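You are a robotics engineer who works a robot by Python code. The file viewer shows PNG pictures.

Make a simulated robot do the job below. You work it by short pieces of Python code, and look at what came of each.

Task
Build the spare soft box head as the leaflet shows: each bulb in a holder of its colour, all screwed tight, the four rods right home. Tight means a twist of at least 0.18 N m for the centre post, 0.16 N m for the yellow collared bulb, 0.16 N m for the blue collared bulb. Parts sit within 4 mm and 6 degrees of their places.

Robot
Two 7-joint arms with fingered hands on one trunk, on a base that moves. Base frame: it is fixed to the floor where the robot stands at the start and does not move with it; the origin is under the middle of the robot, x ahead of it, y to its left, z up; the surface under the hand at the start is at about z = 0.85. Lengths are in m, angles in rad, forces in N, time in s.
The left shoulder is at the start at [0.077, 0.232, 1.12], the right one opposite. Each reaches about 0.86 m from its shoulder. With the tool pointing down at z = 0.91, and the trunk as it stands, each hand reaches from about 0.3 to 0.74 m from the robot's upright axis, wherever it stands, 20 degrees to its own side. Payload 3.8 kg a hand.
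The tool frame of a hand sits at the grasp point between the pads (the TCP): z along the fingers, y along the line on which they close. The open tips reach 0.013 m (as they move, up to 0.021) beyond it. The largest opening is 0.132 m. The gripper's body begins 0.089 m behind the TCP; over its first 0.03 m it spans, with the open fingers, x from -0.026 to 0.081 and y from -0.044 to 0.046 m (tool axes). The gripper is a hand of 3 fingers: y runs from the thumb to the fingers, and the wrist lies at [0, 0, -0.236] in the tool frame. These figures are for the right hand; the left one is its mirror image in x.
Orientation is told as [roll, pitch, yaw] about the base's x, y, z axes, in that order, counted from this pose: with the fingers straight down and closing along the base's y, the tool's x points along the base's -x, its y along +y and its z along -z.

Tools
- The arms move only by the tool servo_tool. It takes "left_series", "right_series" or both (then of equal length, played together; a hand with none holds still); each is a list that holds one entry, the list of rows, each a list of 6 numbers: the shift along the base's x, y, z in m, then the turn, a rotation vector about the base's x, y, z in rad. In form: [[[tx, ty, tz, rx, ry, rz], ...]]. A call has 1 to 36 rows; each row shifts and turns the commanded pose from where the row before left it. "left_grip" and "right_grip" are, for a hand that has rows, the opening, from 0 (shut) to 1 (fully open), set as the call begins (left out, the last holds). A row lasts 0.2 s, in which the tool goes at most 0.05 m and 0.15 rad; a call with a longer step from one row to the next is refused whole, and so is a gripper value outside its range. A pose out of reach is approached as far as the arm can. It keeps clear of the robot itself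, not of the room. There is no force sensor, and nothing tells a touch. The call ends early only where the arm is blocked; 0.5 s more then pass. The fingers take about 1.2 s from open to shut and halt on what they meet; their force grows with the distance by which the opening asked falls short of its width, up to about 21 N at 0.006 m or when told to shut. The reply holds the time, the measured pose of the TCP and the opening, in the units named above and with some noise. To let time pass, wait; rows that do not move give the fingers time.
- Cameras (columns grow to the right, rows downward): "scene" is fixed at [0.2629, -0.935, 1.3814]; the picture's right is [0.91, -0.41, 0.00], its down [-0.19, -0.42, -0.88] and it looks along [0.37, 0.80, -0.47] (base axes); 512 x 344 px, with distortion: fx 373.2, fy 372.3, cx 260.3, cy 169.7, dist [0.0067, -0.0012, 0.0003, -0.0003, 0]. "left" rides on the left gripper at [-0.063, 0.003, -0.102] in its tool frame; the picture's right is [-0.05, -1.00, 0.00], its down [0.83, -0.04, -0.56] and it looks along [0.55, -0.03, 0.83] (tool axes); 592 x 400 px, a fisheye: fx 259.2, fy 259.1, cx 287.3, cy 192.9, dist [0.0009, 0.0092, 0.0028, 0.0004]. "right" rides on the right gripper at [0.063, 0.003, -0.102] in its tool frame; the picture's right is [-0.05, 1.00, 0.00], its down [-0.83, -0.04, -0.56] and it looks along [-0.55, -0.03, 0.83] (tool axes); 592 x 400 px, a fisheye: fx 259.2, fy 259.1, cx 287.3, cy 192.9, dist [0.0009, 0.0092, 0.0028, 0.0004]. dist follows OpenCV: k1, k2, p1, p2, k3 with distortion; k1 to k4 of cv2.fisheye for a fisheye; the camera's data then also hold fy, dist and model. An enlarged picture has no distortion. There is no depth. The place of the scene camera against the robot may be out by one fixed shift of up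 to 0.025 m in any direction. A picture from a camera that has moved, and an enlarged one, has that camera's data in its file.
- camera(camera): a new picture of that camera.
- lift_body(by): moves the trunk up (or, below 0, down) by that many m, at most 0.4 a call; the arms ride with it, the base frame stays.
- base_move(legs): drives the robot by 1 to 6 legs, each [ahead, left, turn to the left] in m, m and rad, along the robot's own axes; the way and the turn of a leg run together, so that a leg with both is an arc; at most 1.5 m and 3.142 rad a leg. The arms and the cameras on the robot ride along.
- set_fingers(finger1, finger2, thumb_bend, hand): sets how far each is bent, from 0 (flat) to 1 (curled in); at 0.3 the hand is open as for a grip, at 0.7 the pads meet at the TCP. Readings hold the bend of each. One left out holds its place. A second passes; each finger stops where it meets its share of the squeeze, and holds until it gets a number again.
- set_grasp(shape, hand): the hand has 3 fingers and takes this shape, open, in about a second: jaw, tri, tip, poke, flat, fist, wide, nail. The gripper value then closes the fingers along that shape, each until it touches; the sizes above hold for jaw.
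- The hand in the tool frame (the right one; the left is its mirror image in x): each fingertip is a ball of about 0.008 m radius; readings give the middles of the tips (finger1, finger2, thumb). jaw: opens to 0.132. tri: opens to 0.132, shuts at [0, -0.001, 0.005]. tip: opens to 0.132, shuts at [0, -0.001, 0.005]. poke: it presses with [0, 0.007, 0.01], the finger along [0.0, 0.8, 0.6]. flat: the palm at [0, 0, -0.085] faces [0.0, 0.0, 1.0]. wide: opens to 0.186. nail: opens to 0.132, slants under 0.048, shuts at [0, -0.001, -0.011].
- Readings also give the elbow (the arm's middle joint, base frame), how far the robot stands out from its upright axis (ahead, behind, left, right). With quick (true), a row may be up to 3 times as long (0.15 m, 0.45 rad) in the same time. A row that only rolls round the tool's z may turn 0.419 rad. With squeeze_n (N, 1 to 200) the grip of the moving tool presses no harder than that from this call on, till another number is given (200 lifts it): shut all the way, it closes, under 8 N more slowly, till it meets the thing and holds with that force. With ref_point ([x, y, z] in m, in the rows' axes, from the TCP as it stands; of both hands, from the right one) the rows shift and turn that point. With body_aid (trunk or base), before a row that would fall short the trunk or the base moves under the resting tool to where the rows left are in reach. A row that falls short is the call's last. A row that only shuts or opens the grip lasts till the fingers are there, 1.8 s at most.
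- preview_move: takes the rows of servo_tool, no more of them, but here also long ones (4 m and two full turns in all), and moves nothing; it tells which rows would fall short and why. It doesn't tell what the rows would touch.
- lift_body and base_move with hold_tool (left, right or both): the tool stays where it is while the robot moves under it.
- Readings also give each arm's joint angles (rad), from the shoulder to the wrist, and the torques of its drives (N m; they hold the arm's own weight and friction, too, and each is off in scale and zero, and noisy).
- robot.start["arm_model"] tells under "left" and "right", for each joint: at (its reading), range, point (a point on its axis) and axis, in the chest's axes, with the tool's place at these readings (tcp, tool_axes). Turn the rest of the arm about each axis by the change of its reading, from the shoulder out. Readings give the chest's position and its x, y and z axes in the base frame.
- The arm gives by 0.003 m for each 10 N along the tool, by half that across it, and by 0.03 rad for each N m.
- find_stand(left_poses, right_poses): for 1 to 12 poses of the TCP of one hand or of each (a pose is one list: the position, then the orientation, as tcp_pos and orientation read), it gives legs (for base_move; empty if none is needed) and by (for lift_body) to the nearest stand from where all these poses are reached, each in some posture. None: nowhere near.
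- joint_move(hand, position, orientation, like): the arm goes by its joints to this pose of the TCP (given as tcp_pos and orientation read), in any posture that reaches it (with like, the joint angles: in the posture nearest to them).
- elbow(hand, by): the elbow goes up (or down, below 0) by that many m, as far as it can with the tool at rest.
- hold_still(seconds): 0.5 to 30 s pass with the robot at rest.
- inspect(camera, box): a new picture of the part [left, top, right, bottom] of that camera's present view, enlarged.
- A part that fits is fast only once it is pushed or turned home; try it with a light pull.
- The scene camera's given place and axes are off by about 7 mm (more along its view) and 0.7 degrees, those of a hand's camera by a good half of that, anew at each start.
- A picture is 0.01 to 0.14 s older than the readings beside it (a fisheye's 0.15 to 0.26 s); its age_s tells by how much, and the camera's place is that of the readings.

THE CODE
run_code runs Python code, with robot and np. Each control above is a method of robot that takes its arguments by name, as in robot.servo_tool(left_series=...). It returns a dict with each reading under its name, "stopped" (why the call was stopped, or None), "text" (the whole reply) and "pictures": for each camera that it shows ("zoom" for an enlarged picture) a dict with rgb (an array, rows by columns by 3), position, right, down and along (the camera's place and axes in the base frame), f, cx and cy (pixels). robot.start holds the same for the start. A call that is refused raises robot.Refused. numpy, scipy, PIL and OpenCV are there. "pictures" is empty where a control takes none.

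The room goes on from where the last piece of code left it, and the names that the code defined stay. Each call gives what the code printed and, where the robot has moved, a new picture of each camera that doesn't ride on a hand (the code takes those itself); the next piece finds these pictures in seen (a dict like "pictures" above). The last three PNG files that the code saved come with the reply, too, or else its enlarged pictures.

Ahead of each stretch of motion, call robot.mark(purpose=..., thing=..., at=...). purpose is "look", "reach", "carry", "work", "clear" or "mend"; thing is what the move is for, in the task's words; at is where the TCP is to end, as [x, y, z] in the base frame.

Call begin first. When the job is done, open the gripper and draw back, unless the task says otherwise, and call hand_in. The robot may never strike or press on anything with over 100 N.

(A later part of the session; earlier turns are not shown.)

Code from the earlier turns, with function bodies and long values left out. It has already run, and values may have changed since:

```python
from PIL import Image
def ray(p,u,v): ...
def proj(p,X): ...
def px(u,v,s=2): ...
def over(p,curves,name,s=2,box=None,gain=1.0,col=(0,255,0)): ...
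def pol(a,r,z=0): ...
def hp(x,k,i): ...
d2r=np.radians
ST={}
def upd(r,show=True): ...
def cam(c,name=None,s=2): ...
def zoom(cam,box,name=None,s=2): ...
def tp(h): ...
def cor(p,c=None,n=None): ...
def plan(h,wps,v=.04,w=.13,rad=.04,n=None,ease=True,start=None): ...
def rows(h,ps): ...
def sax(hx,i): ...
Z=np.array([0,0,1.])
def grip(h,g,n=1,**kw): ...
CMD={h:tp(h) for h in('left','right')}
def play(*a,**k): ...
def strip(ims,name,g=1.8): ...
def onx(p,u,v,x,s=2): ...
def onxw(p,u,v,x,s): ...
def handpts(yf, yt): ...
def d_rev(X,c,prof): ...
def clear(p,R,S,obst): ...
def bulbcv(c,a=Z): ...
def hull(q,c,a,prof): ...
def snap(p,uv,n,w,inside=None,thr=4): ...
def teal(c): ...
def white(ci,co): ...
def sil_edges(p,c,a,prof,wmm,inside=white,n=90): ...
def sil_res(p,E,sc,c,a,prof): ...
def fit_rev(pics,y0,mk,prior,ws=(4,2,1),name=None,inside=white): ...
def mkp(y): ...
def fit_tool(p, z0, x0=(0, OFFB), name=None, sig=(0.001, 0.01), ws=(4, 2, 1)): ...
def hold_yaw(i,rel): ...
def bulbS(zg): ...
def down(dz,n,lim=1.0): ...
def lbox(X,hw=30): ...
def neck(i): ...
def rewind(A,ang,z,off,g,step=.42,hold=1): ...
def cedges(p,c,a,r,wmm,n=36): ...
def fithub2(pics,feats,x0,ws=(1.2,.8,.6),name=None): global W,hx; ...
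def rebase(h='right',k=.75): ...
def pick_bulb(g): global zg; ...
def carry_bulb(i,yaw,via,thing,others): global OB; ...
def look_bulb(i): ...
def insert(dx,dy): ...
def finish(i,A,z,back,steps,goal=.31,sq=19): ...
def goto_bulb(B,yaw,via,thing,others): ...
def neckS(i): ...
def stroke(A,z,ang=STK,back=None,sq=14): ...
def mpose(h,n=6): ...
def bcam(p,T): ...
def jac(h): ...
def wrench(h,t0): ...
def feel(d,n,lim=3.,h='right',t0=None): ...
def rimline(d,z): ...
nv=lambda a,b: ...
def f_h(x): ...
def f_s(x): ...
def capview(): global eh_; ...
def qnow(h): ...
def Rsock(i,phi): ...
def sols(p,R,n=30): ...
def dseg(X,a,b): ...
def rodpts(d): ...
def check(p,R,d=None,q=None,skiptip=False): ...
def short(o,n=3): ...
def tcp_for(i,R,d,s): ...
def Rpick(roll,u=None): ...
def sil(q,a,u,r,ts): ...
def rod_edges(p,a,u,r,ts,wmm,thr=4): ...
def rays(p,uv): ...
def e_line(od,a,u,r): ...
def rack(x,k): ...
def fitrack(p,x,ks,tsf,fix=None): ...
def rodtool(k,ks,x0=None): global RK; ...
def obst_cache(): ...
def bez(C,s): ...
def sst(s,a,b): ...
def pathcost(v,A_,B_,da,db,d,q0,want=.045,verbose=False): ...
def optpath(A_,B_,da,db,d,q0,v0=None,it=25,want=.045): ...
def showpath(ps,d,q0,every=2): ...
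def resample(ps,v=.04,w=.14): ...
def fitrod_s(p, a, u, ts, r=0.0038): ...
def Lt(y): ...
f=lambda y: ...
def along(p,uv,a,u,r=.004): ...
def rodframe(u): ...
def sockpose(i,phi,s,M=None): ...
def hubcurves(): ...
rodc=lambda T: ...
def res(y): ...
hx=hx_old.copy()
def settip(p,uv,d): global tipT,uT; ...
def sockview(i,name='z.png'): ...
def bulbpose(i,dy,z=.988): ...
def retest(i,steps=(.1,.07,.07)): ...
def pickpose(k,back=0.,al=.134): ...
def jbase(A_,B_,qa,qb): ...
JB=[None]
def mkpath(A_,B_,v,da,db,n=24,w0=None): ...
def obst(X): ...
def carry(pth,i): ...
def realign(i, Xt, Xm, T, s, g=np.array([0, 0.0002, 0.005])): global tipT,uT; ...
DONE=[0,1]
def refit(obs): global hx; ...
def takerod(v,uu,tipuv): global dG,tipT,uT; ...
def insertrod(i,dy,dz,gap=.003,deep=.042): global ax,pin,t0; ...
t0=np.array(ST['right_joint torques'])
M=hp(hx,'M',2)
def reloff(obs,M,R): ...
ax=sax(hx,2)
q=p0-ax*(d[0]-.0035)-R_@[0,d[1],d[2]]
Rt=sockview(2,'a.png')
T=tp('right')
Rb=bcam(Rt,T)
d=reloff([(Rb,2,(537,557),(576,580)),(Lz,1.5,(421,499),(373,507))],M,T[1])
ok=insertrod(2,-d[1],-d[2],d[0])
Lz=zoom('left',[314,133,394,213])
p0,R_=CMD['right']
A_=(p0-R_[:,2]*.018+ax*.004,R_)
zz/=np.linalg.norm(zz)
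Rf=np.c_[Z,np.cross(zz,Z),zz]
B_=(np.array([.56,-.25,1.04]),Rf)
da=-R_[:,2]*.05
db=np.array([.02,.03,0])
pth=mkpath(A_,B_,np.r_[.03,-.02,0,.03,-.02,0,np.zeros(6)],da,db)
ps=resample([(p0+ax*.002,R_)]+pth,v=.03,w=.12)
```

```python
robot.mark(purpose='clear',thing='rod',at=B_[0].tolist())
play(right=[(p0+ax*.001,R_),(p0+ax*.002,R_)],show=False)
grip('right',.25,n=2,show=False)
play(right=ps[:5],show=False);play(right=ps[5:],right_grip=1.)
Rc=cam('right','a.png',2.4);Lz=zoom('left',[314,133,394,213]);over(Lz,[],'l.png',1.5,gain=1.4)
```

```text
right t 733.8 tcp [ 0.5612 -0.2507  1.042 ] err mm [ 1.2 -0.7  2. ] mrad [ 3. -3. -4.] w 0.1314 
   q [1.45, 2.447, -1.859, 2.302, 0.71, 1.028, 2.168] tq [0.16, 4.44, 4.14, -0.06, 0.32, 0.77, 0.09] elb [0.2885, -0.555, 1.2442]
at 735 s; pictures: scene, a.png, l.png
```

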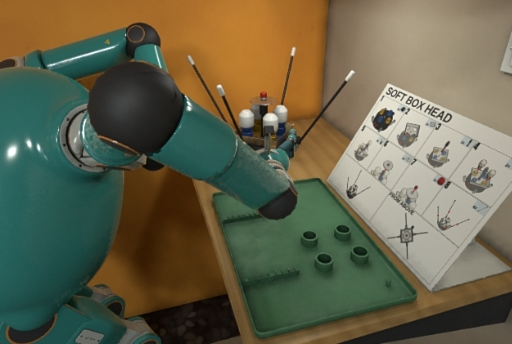

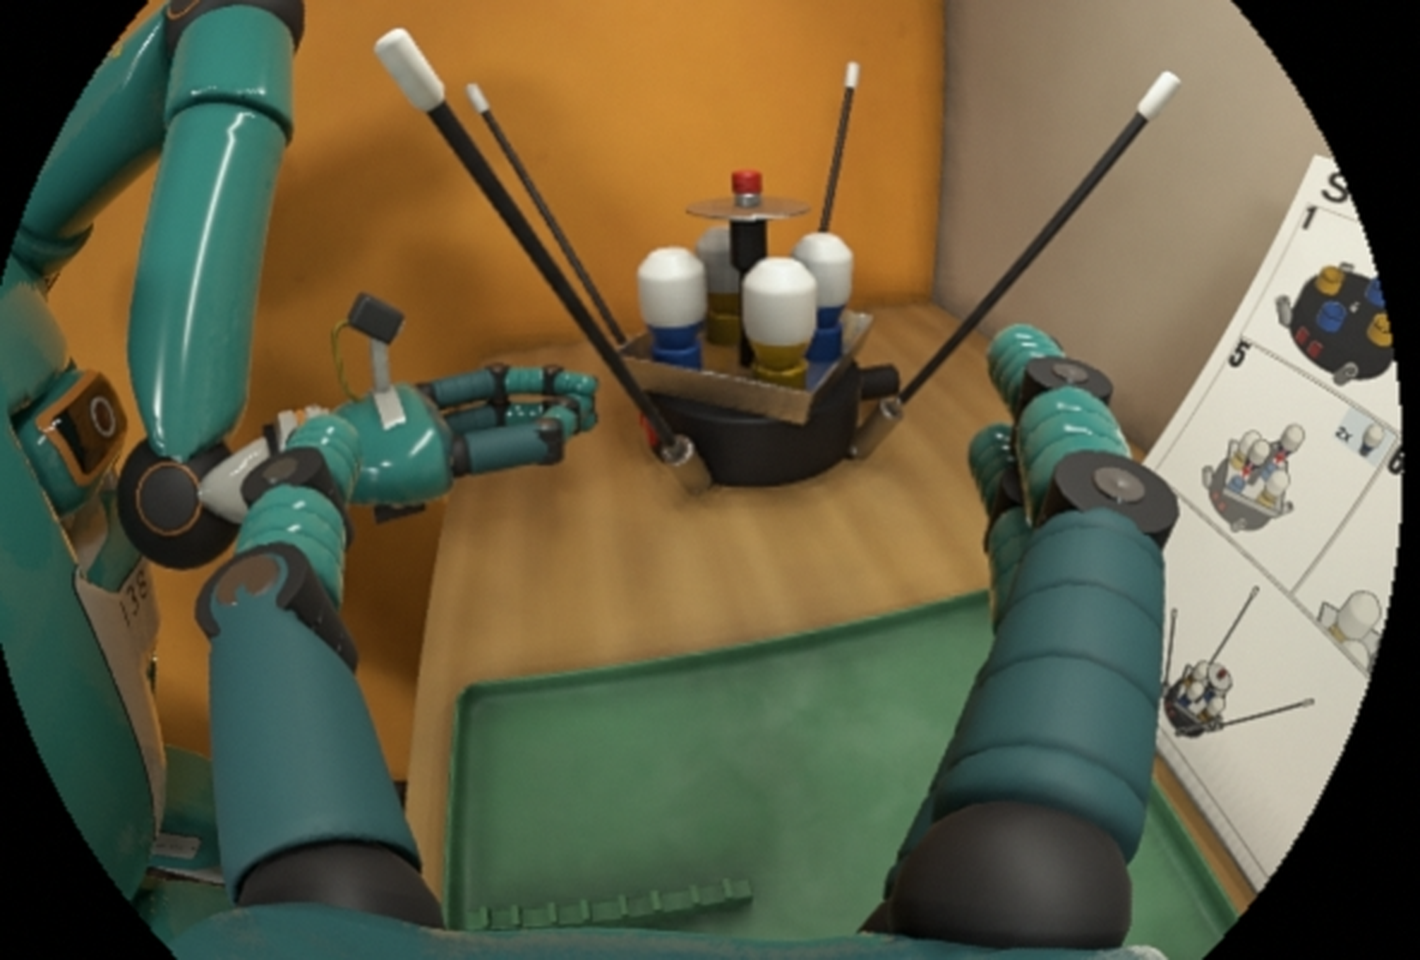

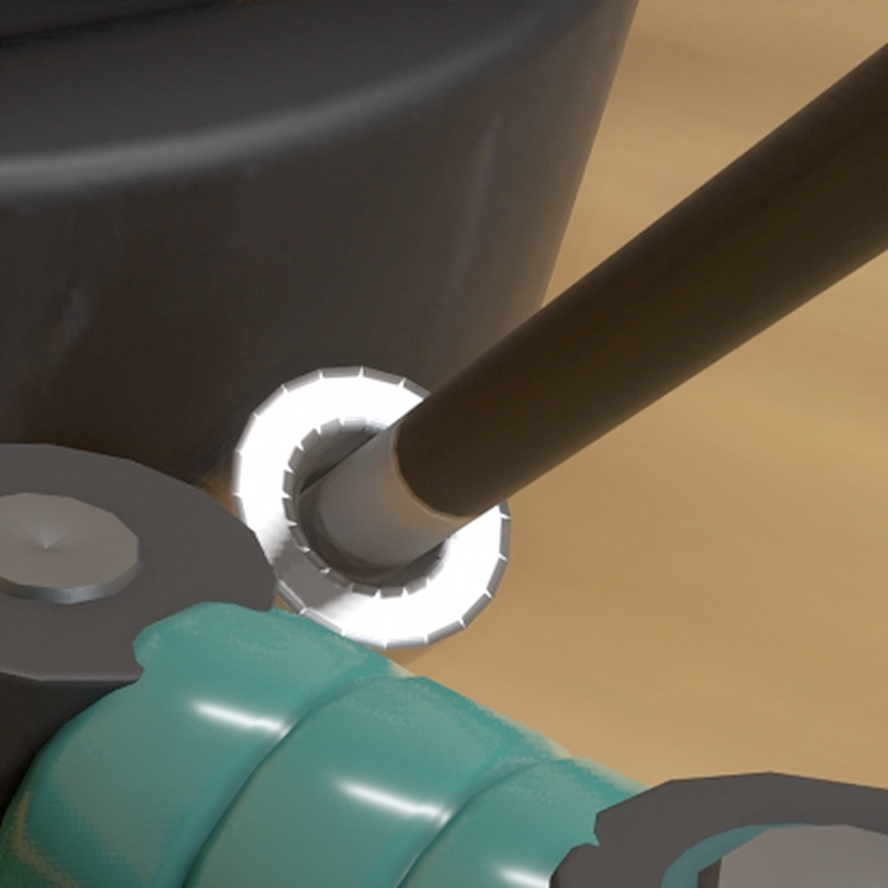

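```python
zoom('right',[250,60,380,190],'a.png',2)
zoom('scene',[325,80,512,292],'b.png',3)
zoom('right',[281,60,341,120],'c.png',1.5)
```

```text
at 739 s; pictures: a.png, b.png, c.png
```

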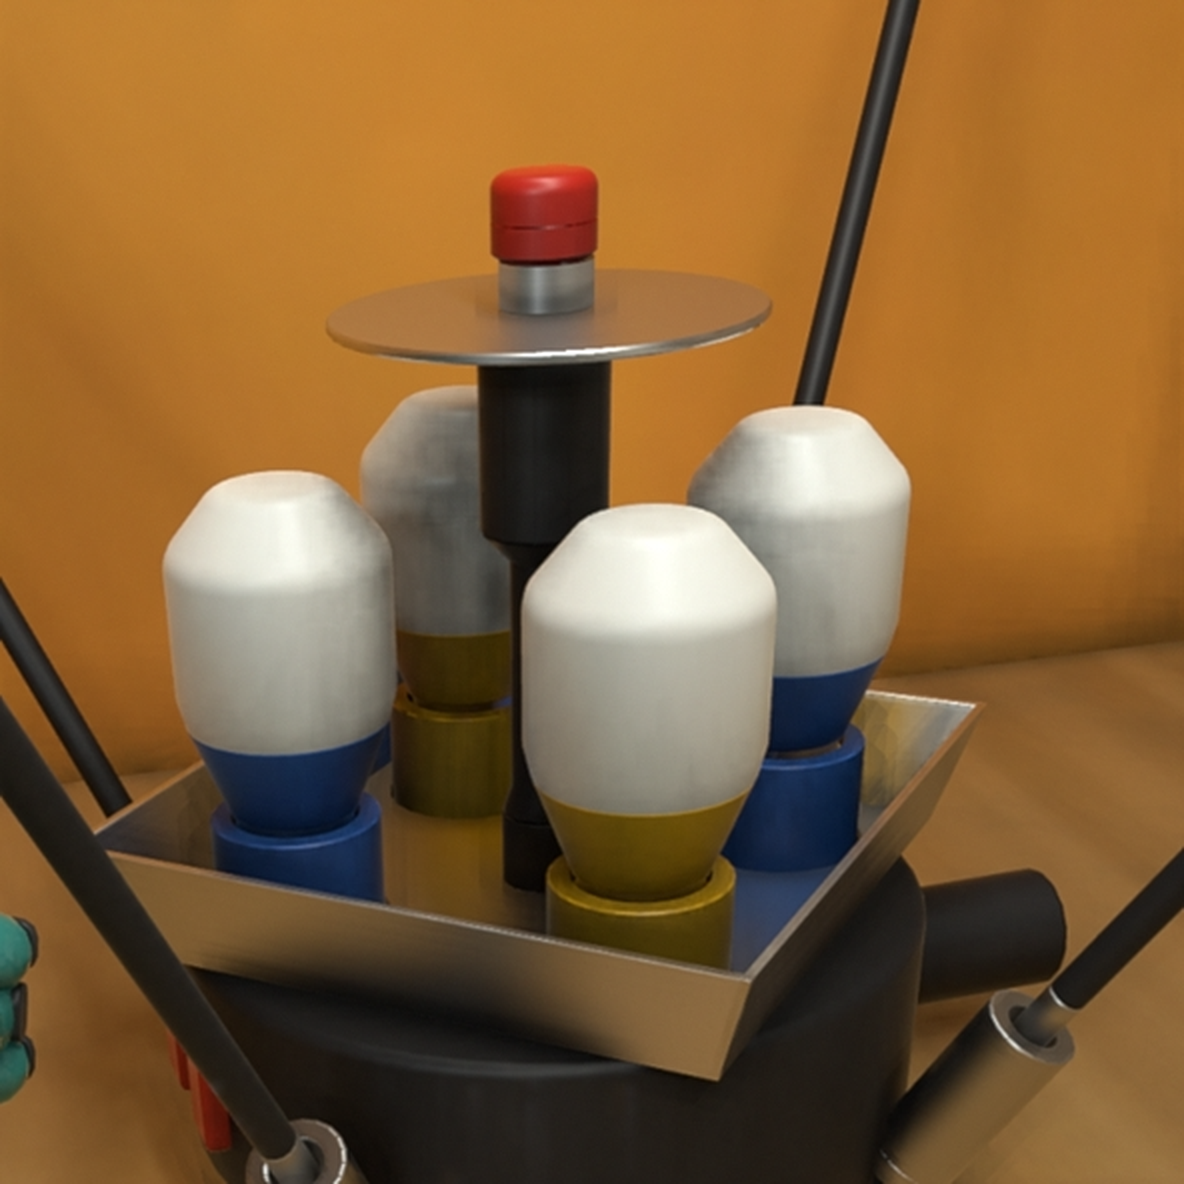

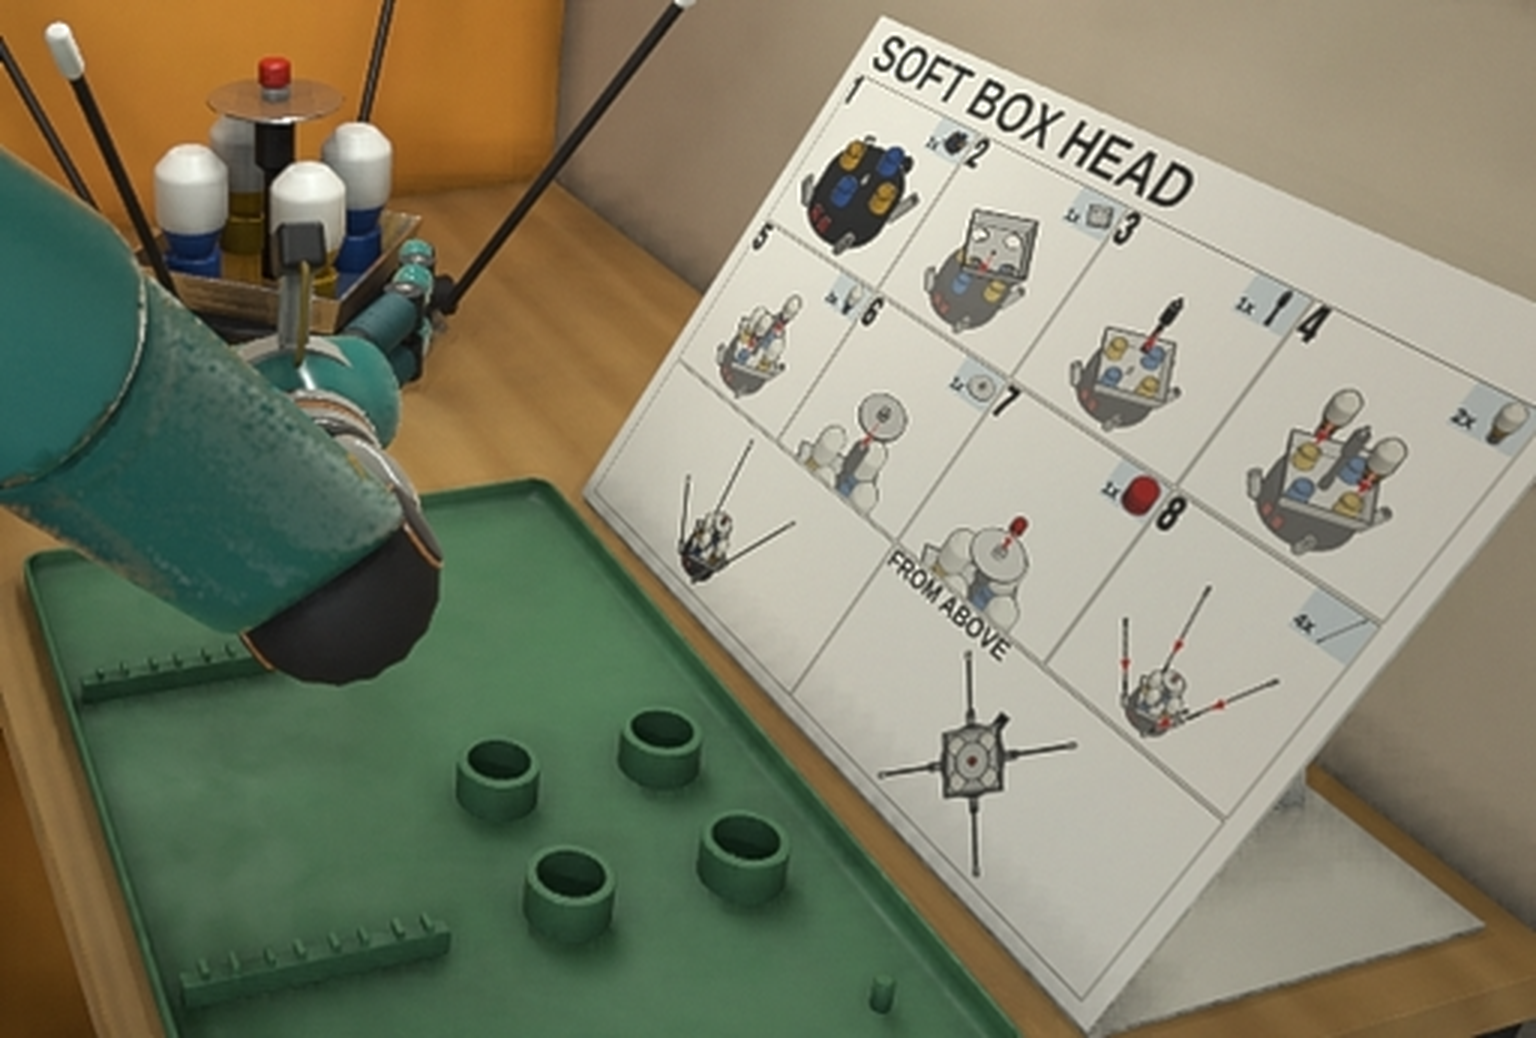

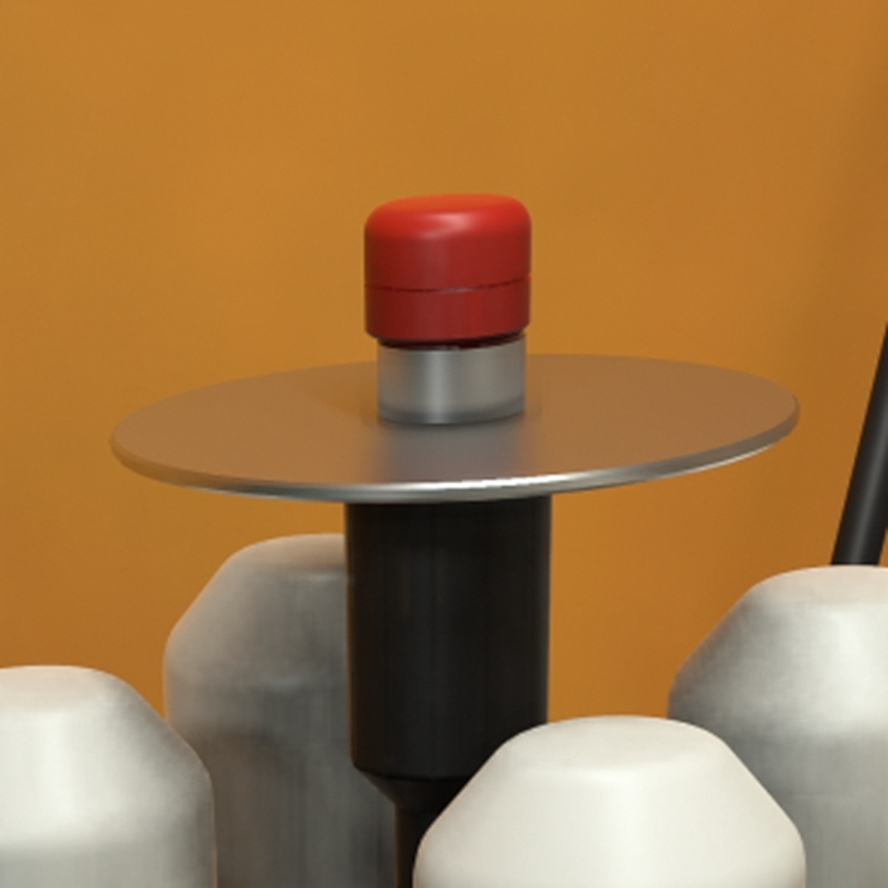

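```python
Bz=zoom('right',[265,125,360,175],'a.png',2.6);print(Bz['rgb'].shape)
ims=[];RZ={}
for i,(u_,v_) in {0:(355,32),1:(199,42),2:(171,29),3:(483,40)}.items():
    RZ[i]=zoom('right',[u_-20,max(v_-20,0),u_+20,max(v_-20,0)+40]);ims.append(RZ[i]['rgb'])
Image.fromarray(np.vstack([np.hstack(ims[:2]),np.hstack(ims[2:])])).save('b.png')
ims=[];SZ={}
for i,(u_,v_) in {0:(293,52),1:(190,60),2:(221,90),3:(349,76)}.items():
    SZ[i]=zoom('scene',[u_-15,v_-10,u_+15,v_+10]);ims.append(SZ[i]['rgb'])
print([m.shape for m in ims])
Image.fromarray(np.vstack([np.hstack(ims[:2]),np.hstack(ims[2:])])).save('c.png')
```

```text
(592, 592, 3)
[(346, 512, 3), (346, 512, 3), (346, 512, 3), (346, 512, 3)]
at 744 s; pictures: a.png, b.png, c.png
```

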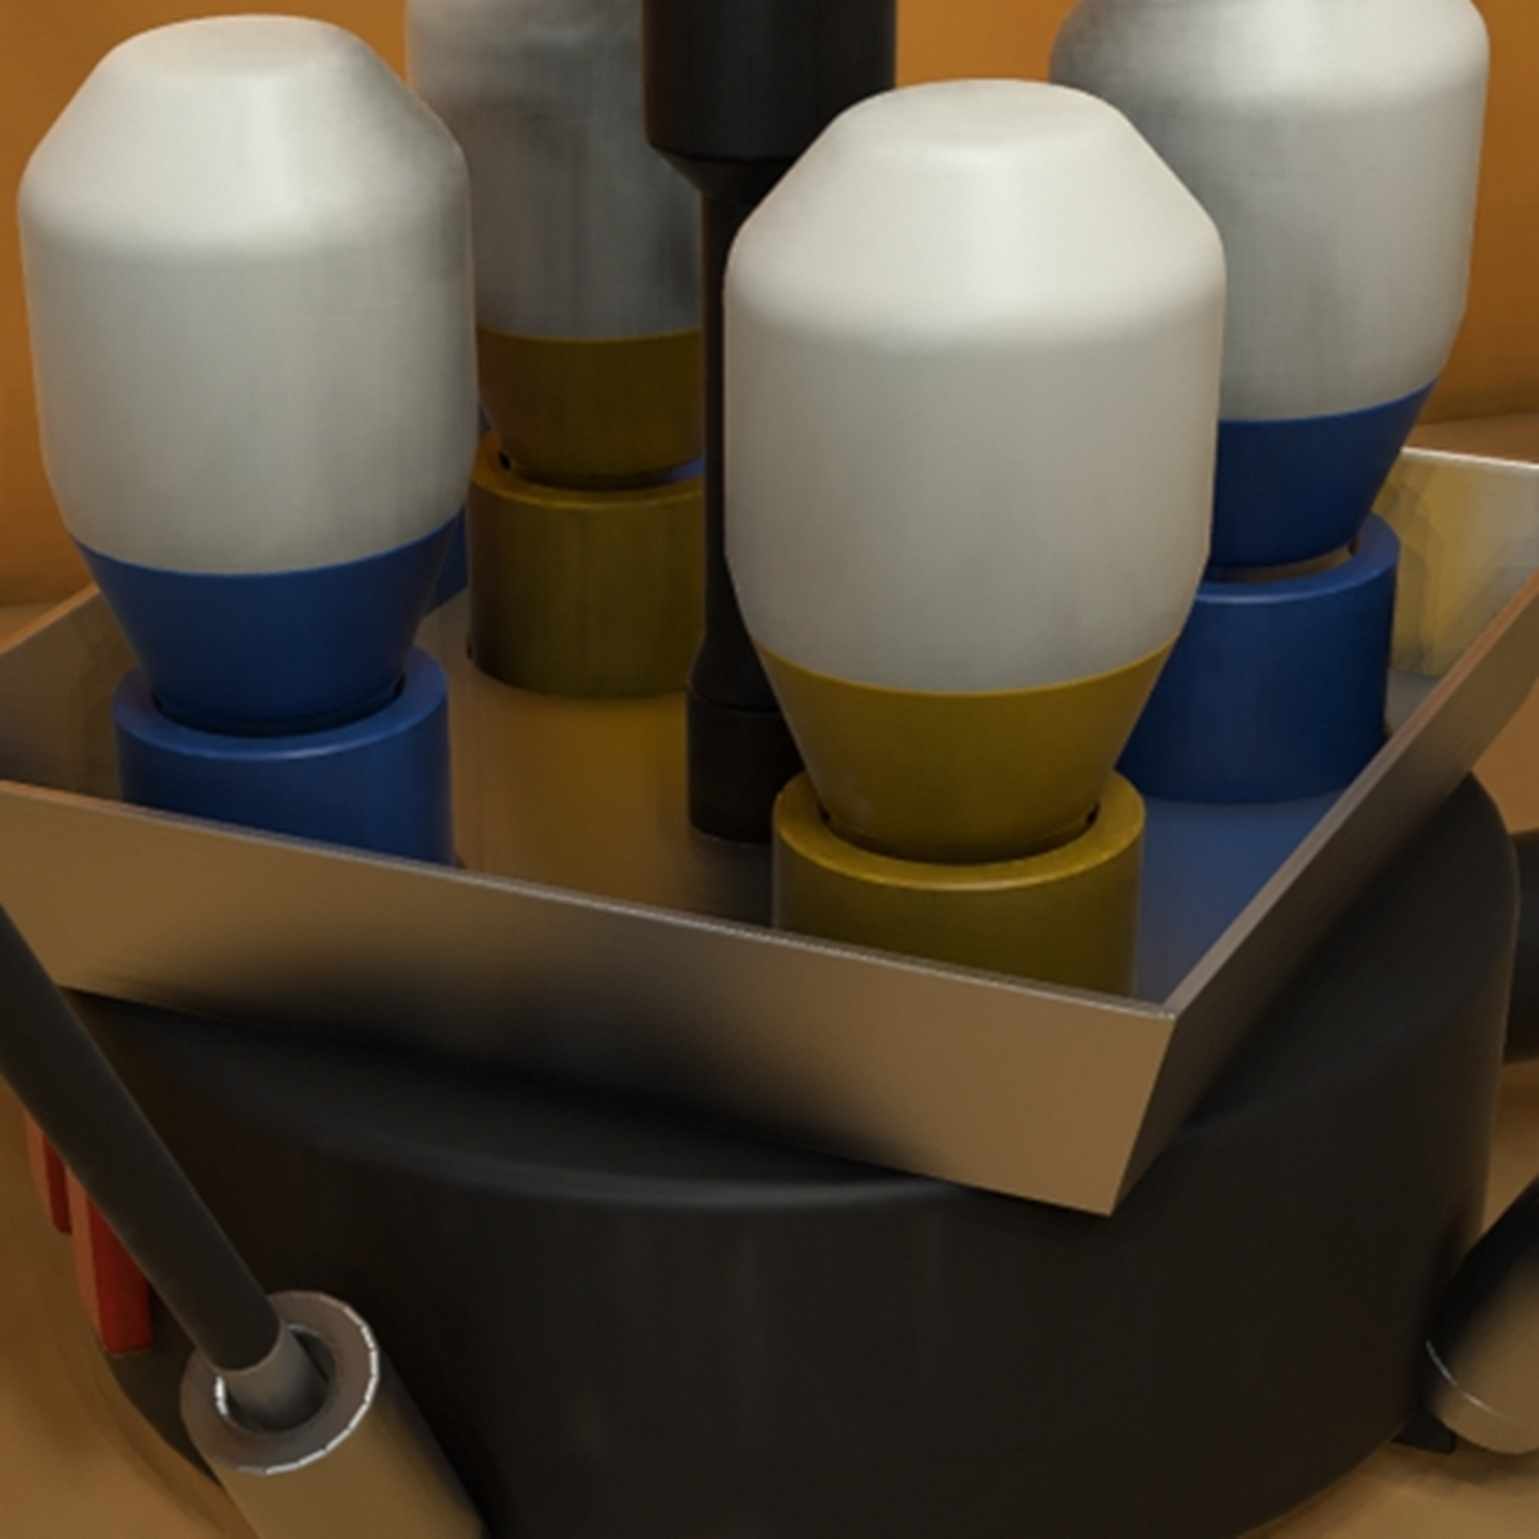

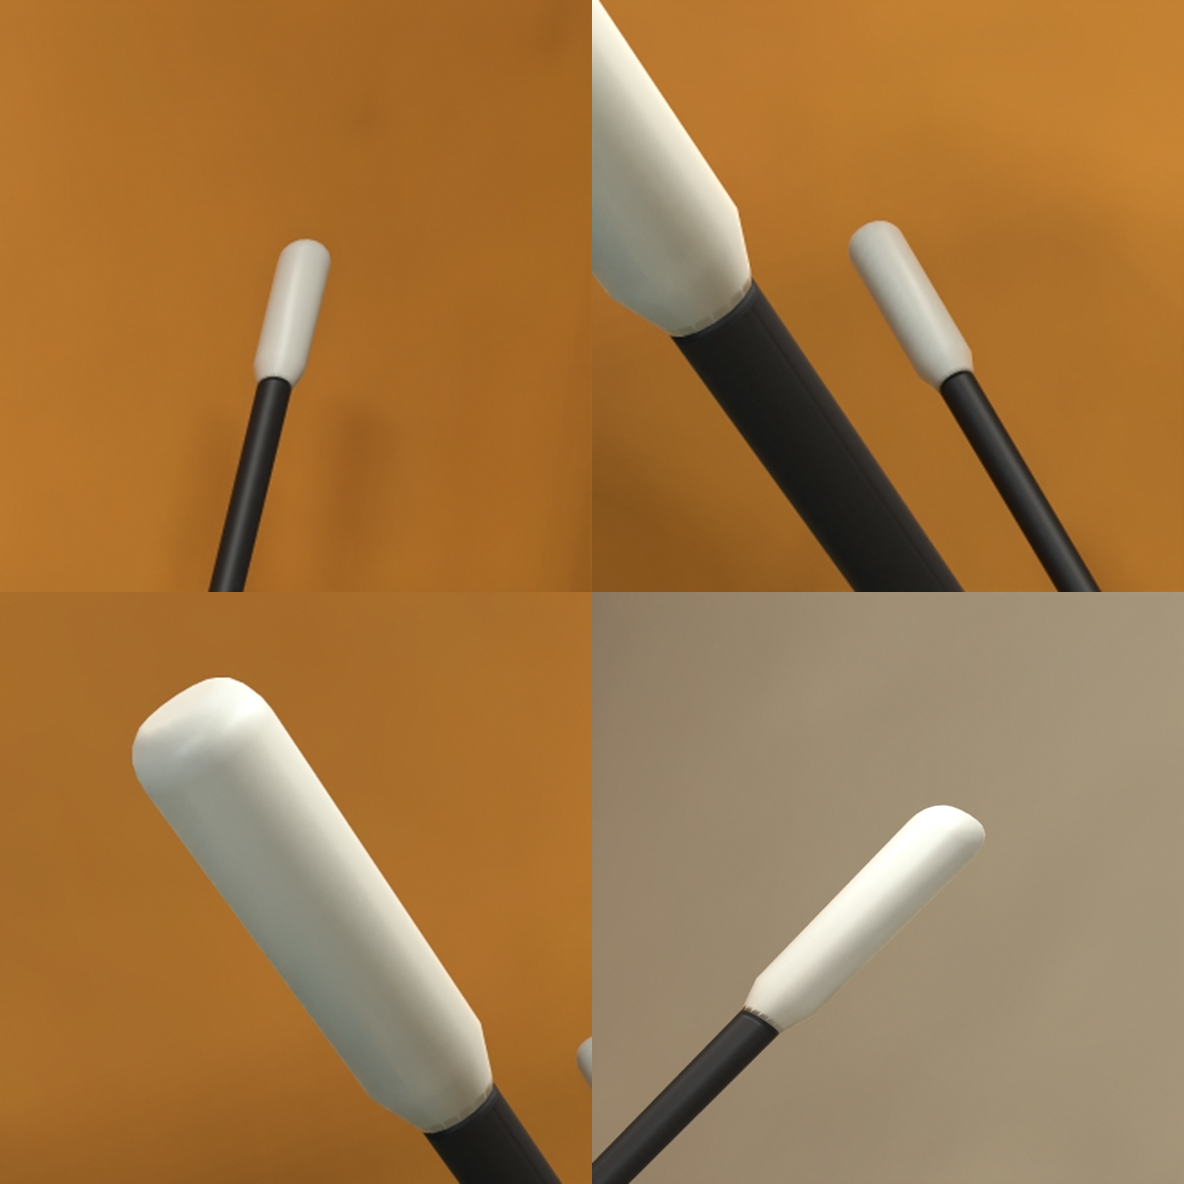

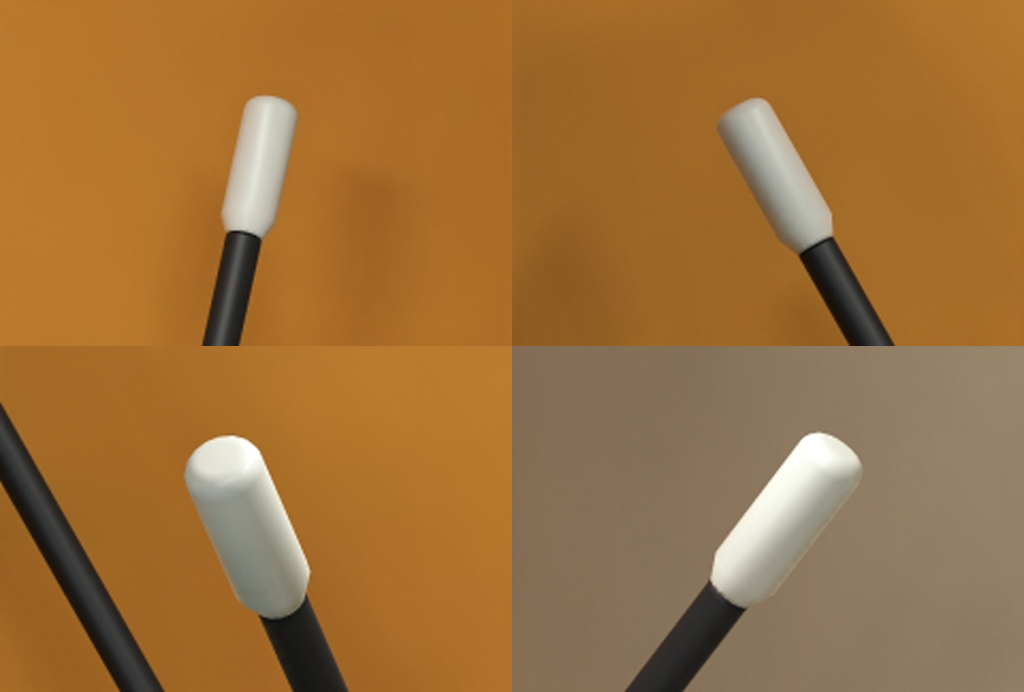

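```python
T=mpose('right',6) if False else tp('right')
Bb=cor(bcam(Bz,T))
def zat(p,uv,c,r):
    o,d=ray(p,*px(*uv,2.6));e=o[:2]-c[:2];e/=np.linalg.norm(e);q=c[:2]+e*r;t=((q-o[:2])@d[:2])/(d[:2]@d[:2]);return o[2]+t*d[2]
for i,(a_,b_) in {2:((243,573),(280,760)),3:((965,692),(958,890)),1:((590,338),(595,505)),0:((1265,420),(1250,602))}.items():
    c=hp(hx,'H',i);print('bulb',i,np.round([zat(Bb,a_,c,.0195),zat(Bb,b_,c,.017)],4),round((zat(Bb,a_,c,.0195)-zat(Bb,b_,c,.017))*1e3,1))
print('mouth2 pred',(proj(Bb,hp(hx,'M',2))[0]+.5)*2.6-.5,'seen (280,1382)')
ur={0:(274,385),1:(365,381),2:(460,516),3:(169,428)};us={0:(244,235),1:(304,246),2:(284,258),3:(216,248)}
for i in range(4):
    M=hp(hx,'M',i);a=sax(hx,i);out=[]
    Rr=ray(cor(bcam(RZ[i],T)),*ur[i]);Rs_=ray(cor(SZ[i]),*us[i])
    for o,d in(Rr,Rs_):
        s=np.linalg.lstsq(np.c_[a,-d],o-M,rcond=None)[0];out.append((round(s[0]*1e3,1),np.round((o+d*s[1]-M-a*s[0])*1e3,1)))
    A=sum(np.eye(3)-np.outer(d,d)/(d@d) for o,d in(Rr,Rs_));X=np.linalg.solve(A,sum((np.eye(3)-np.outer(d,d)/(d@d))@o for o,d in(Rr,Rs_)))
    u=(X-M);L_=np.linalg.norm(u);print(i,out,'tri',X,round(L_*1e3,1),'tilt',round(np.degrees(np.arccos(u[2]/L_)),1),'off axis',round(np.degrees(np.arccos(u@a/L_)),1))
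```

```text
bulb 2 [0.9572 0.9358] 21.3
bulb 3 [0.957 0.936] 21.0
bulb 1 [0.9571 0.9365] 20.6
bulb 0 [0.9572 0.9362] 21.0
mouth2 pred [ 255.5573 1385.0526] seen (280,1382)
0 [(np.float64(246.8), array([ 6.3, -4. , -1.2])), (np.float64(248.1), array([ 3.2, -1.9, -0.6]))] tri [0.8766 0.1887 1.1128] 248.5 tilt 30.7 off axis 1.4
1 [(np.float64(246.3), array([-1.6,  0. , -0.6])), (np.float64(249.5), array([-5.4,  0.8, -2.4]))] tri [0.5436 0.2207 1.1116] 251.5 tilt 32.3 off axis 3.1
2 [(np.float64(248.3), array([-4.2, -0.2, -1.9])), (np.float64(243.2), array([-4.2,  0.9, -1.4]))] tri [ 0.5233 -0.1236  1.112 ] 249.6 tilt 31.4 off axis 1.7
3 [(np.float64(252.1), array([ 4.9, -7.4, -5. ])), (np.float64(250.0), array([ 5.3, -5.4, -4.3]))] tri [ 0.8555 -0.1466  1.1131] 252.0 tilt 31.8 off axis 2.4
at 744 s; pictures: none, as the robot has not moved
```

```python
pl=tp('left')[0]-.12*np.array([np.cos(.42),np.sin(.42),0])
robot.mark(purpose='clear',thing='soft box head',at=pl.tolist())
r=upd(robot.base_move(legs=[[-.12,0,0]]),False);print(r.get('stopped'),tp('left')[0],tp('right')[0])
r=upd(robot.servo_tool(left_series=[[[0,0,0,0,0,0]]],left_grip=1.),False);print(r.get('stopped'),ST['left_gripper_width'],ST['right_gripper_width'])
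cam('right','a.png',2.2);zoom('scene',[170,35,370,185],'b.png',2.5);zoom('left',[200,20,400,220],'c.png',2)
```

```text
None [ 0.4593 -0.0559  0.9297] [ 0.4515 -0.2988  1.0416]
None 0.132 0.1314
at 747 s; pictures: scene, a.png, b.png, c.png
```

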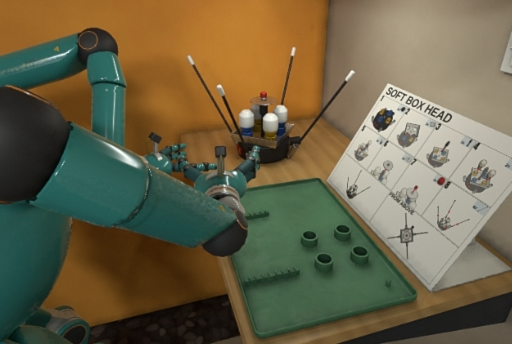

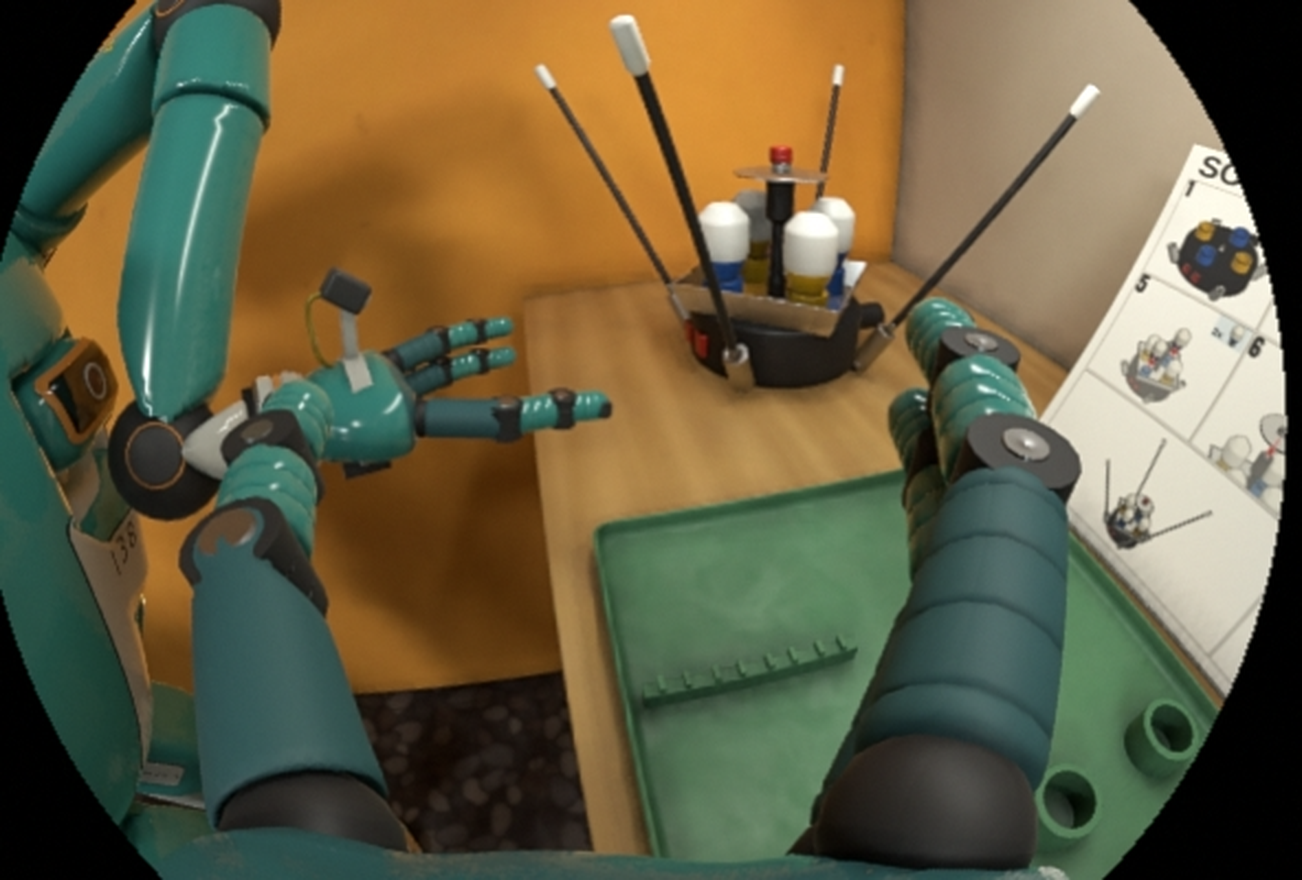

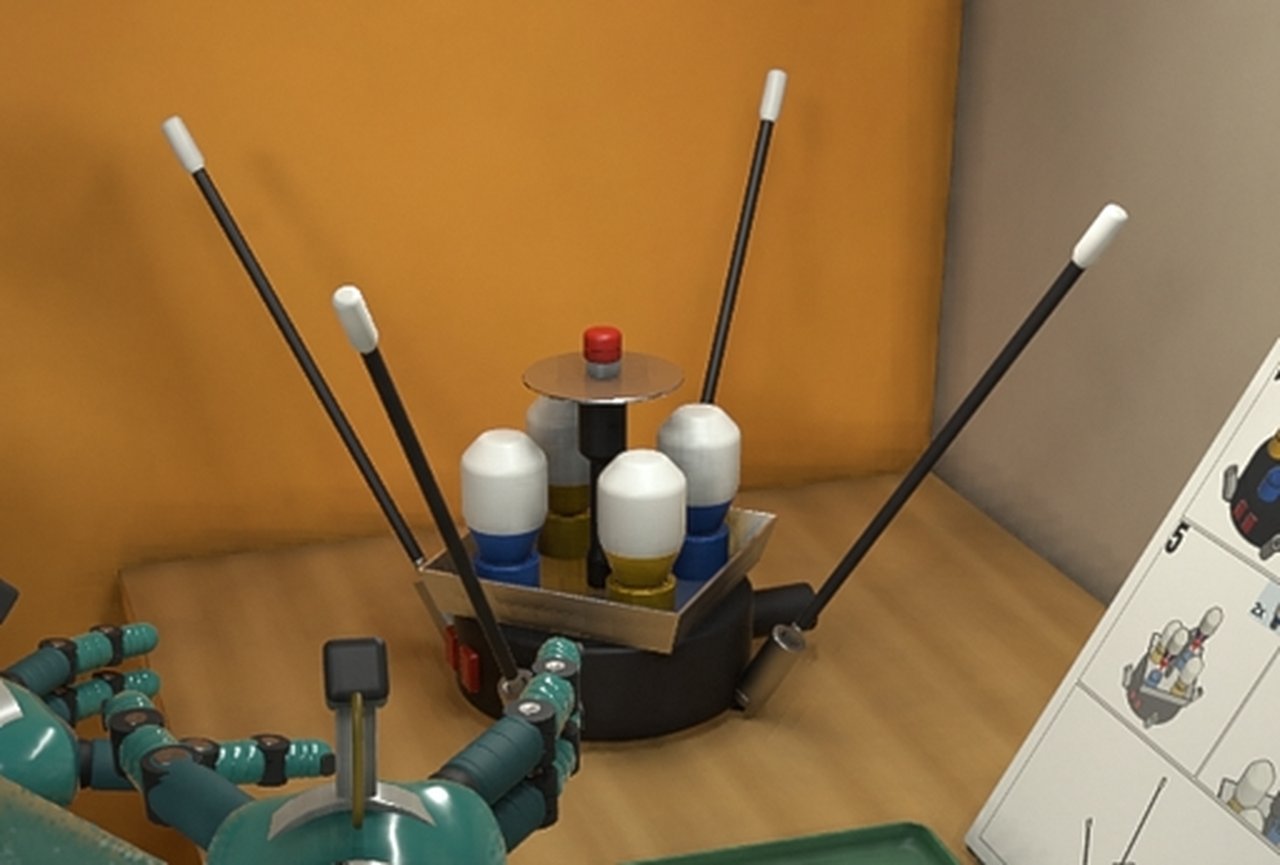

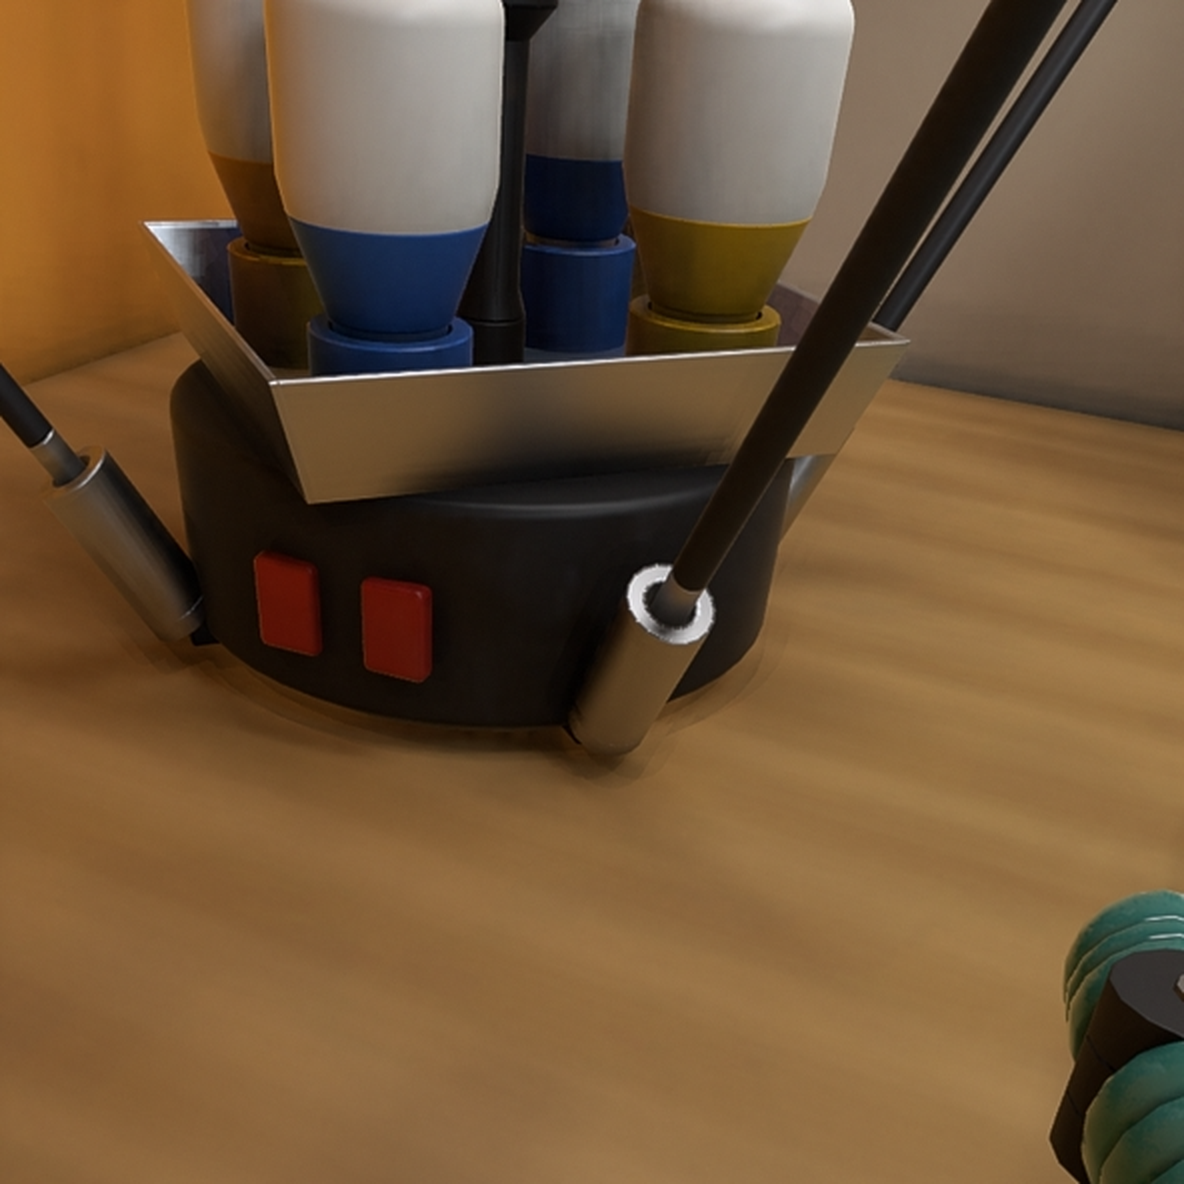

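```python
s0=robot.start['pictures']['scene'];s0['cam']='scene';s1=cam('scene')
over(s0,hubcurves(),'a.png',3.5,box=(170,40,512,344));over(s1,hubcurves(),'b.png',3.5,box=(170,40,512,344))
```

```text
at 747 s; pictures: a.png, b.png
```

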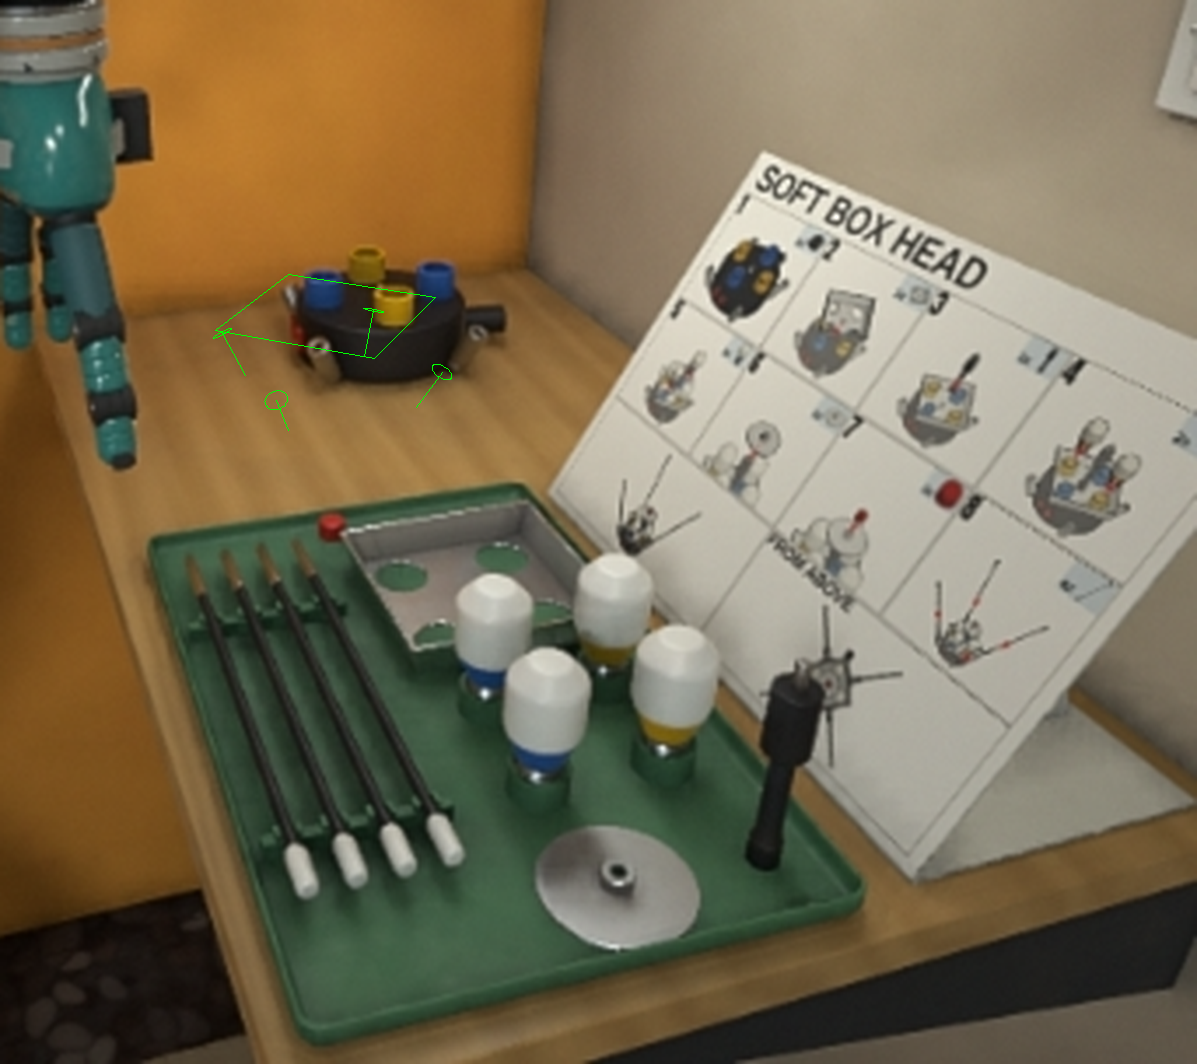

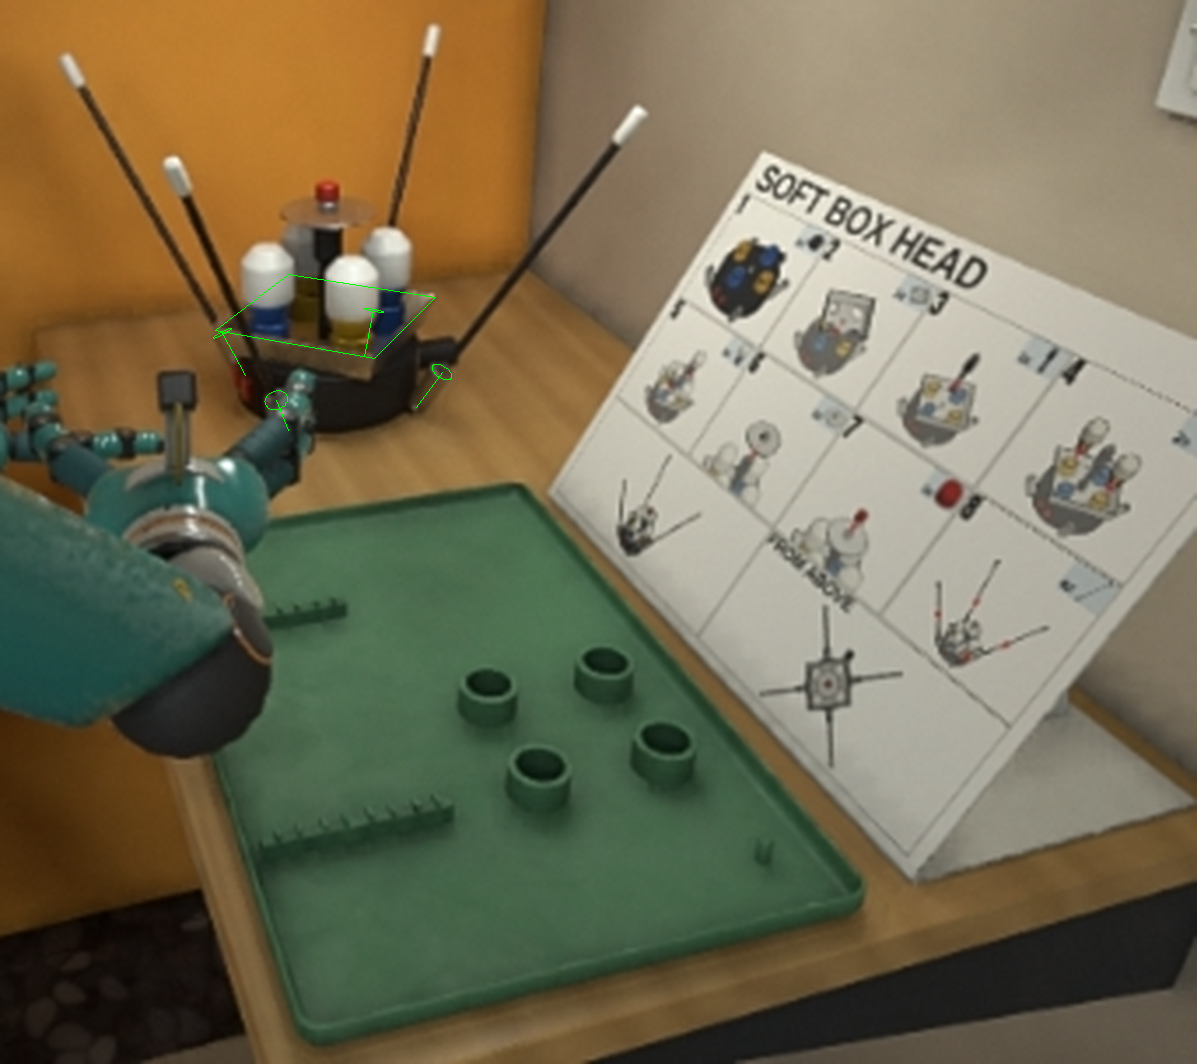

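```python
P=[]
for u_,v_ in((319,347),(478,334)):
    o,d=ray(cor(s0),170+u_/3.5,40+v_/3.5);P.append(o+d*(.899-o[2])/d[2])
e=P[1]-P[0];yaw=np.arctan2(e[1],e[0]);c=(P[0]+P[1])/2+np.array([-e[1],e[0],0])/2
print(c,np.degrees(yaw),np.linalg.norm(c[:2]-hx[:2]),np.degrees(hx[2]))
tip0=c[:2]+pol(yaw+np.pi/4,.107+.285*np.sin(d2r(31)),0)[:2];print(tip0,'wall gap',.317-.107*(tip0[0]-.49)-tip0[1])
```

```text
[0.7853 0.1019 0.899 ] -13.239912479177045 0.10842502015829736 -3.1215890645545206
[1.0011 0.2355] wall gap 0.02684328084597154
at 747 s; pictures: none, as the robot has not moved
```

Request:
hand_in()

```text
Handed in.
```

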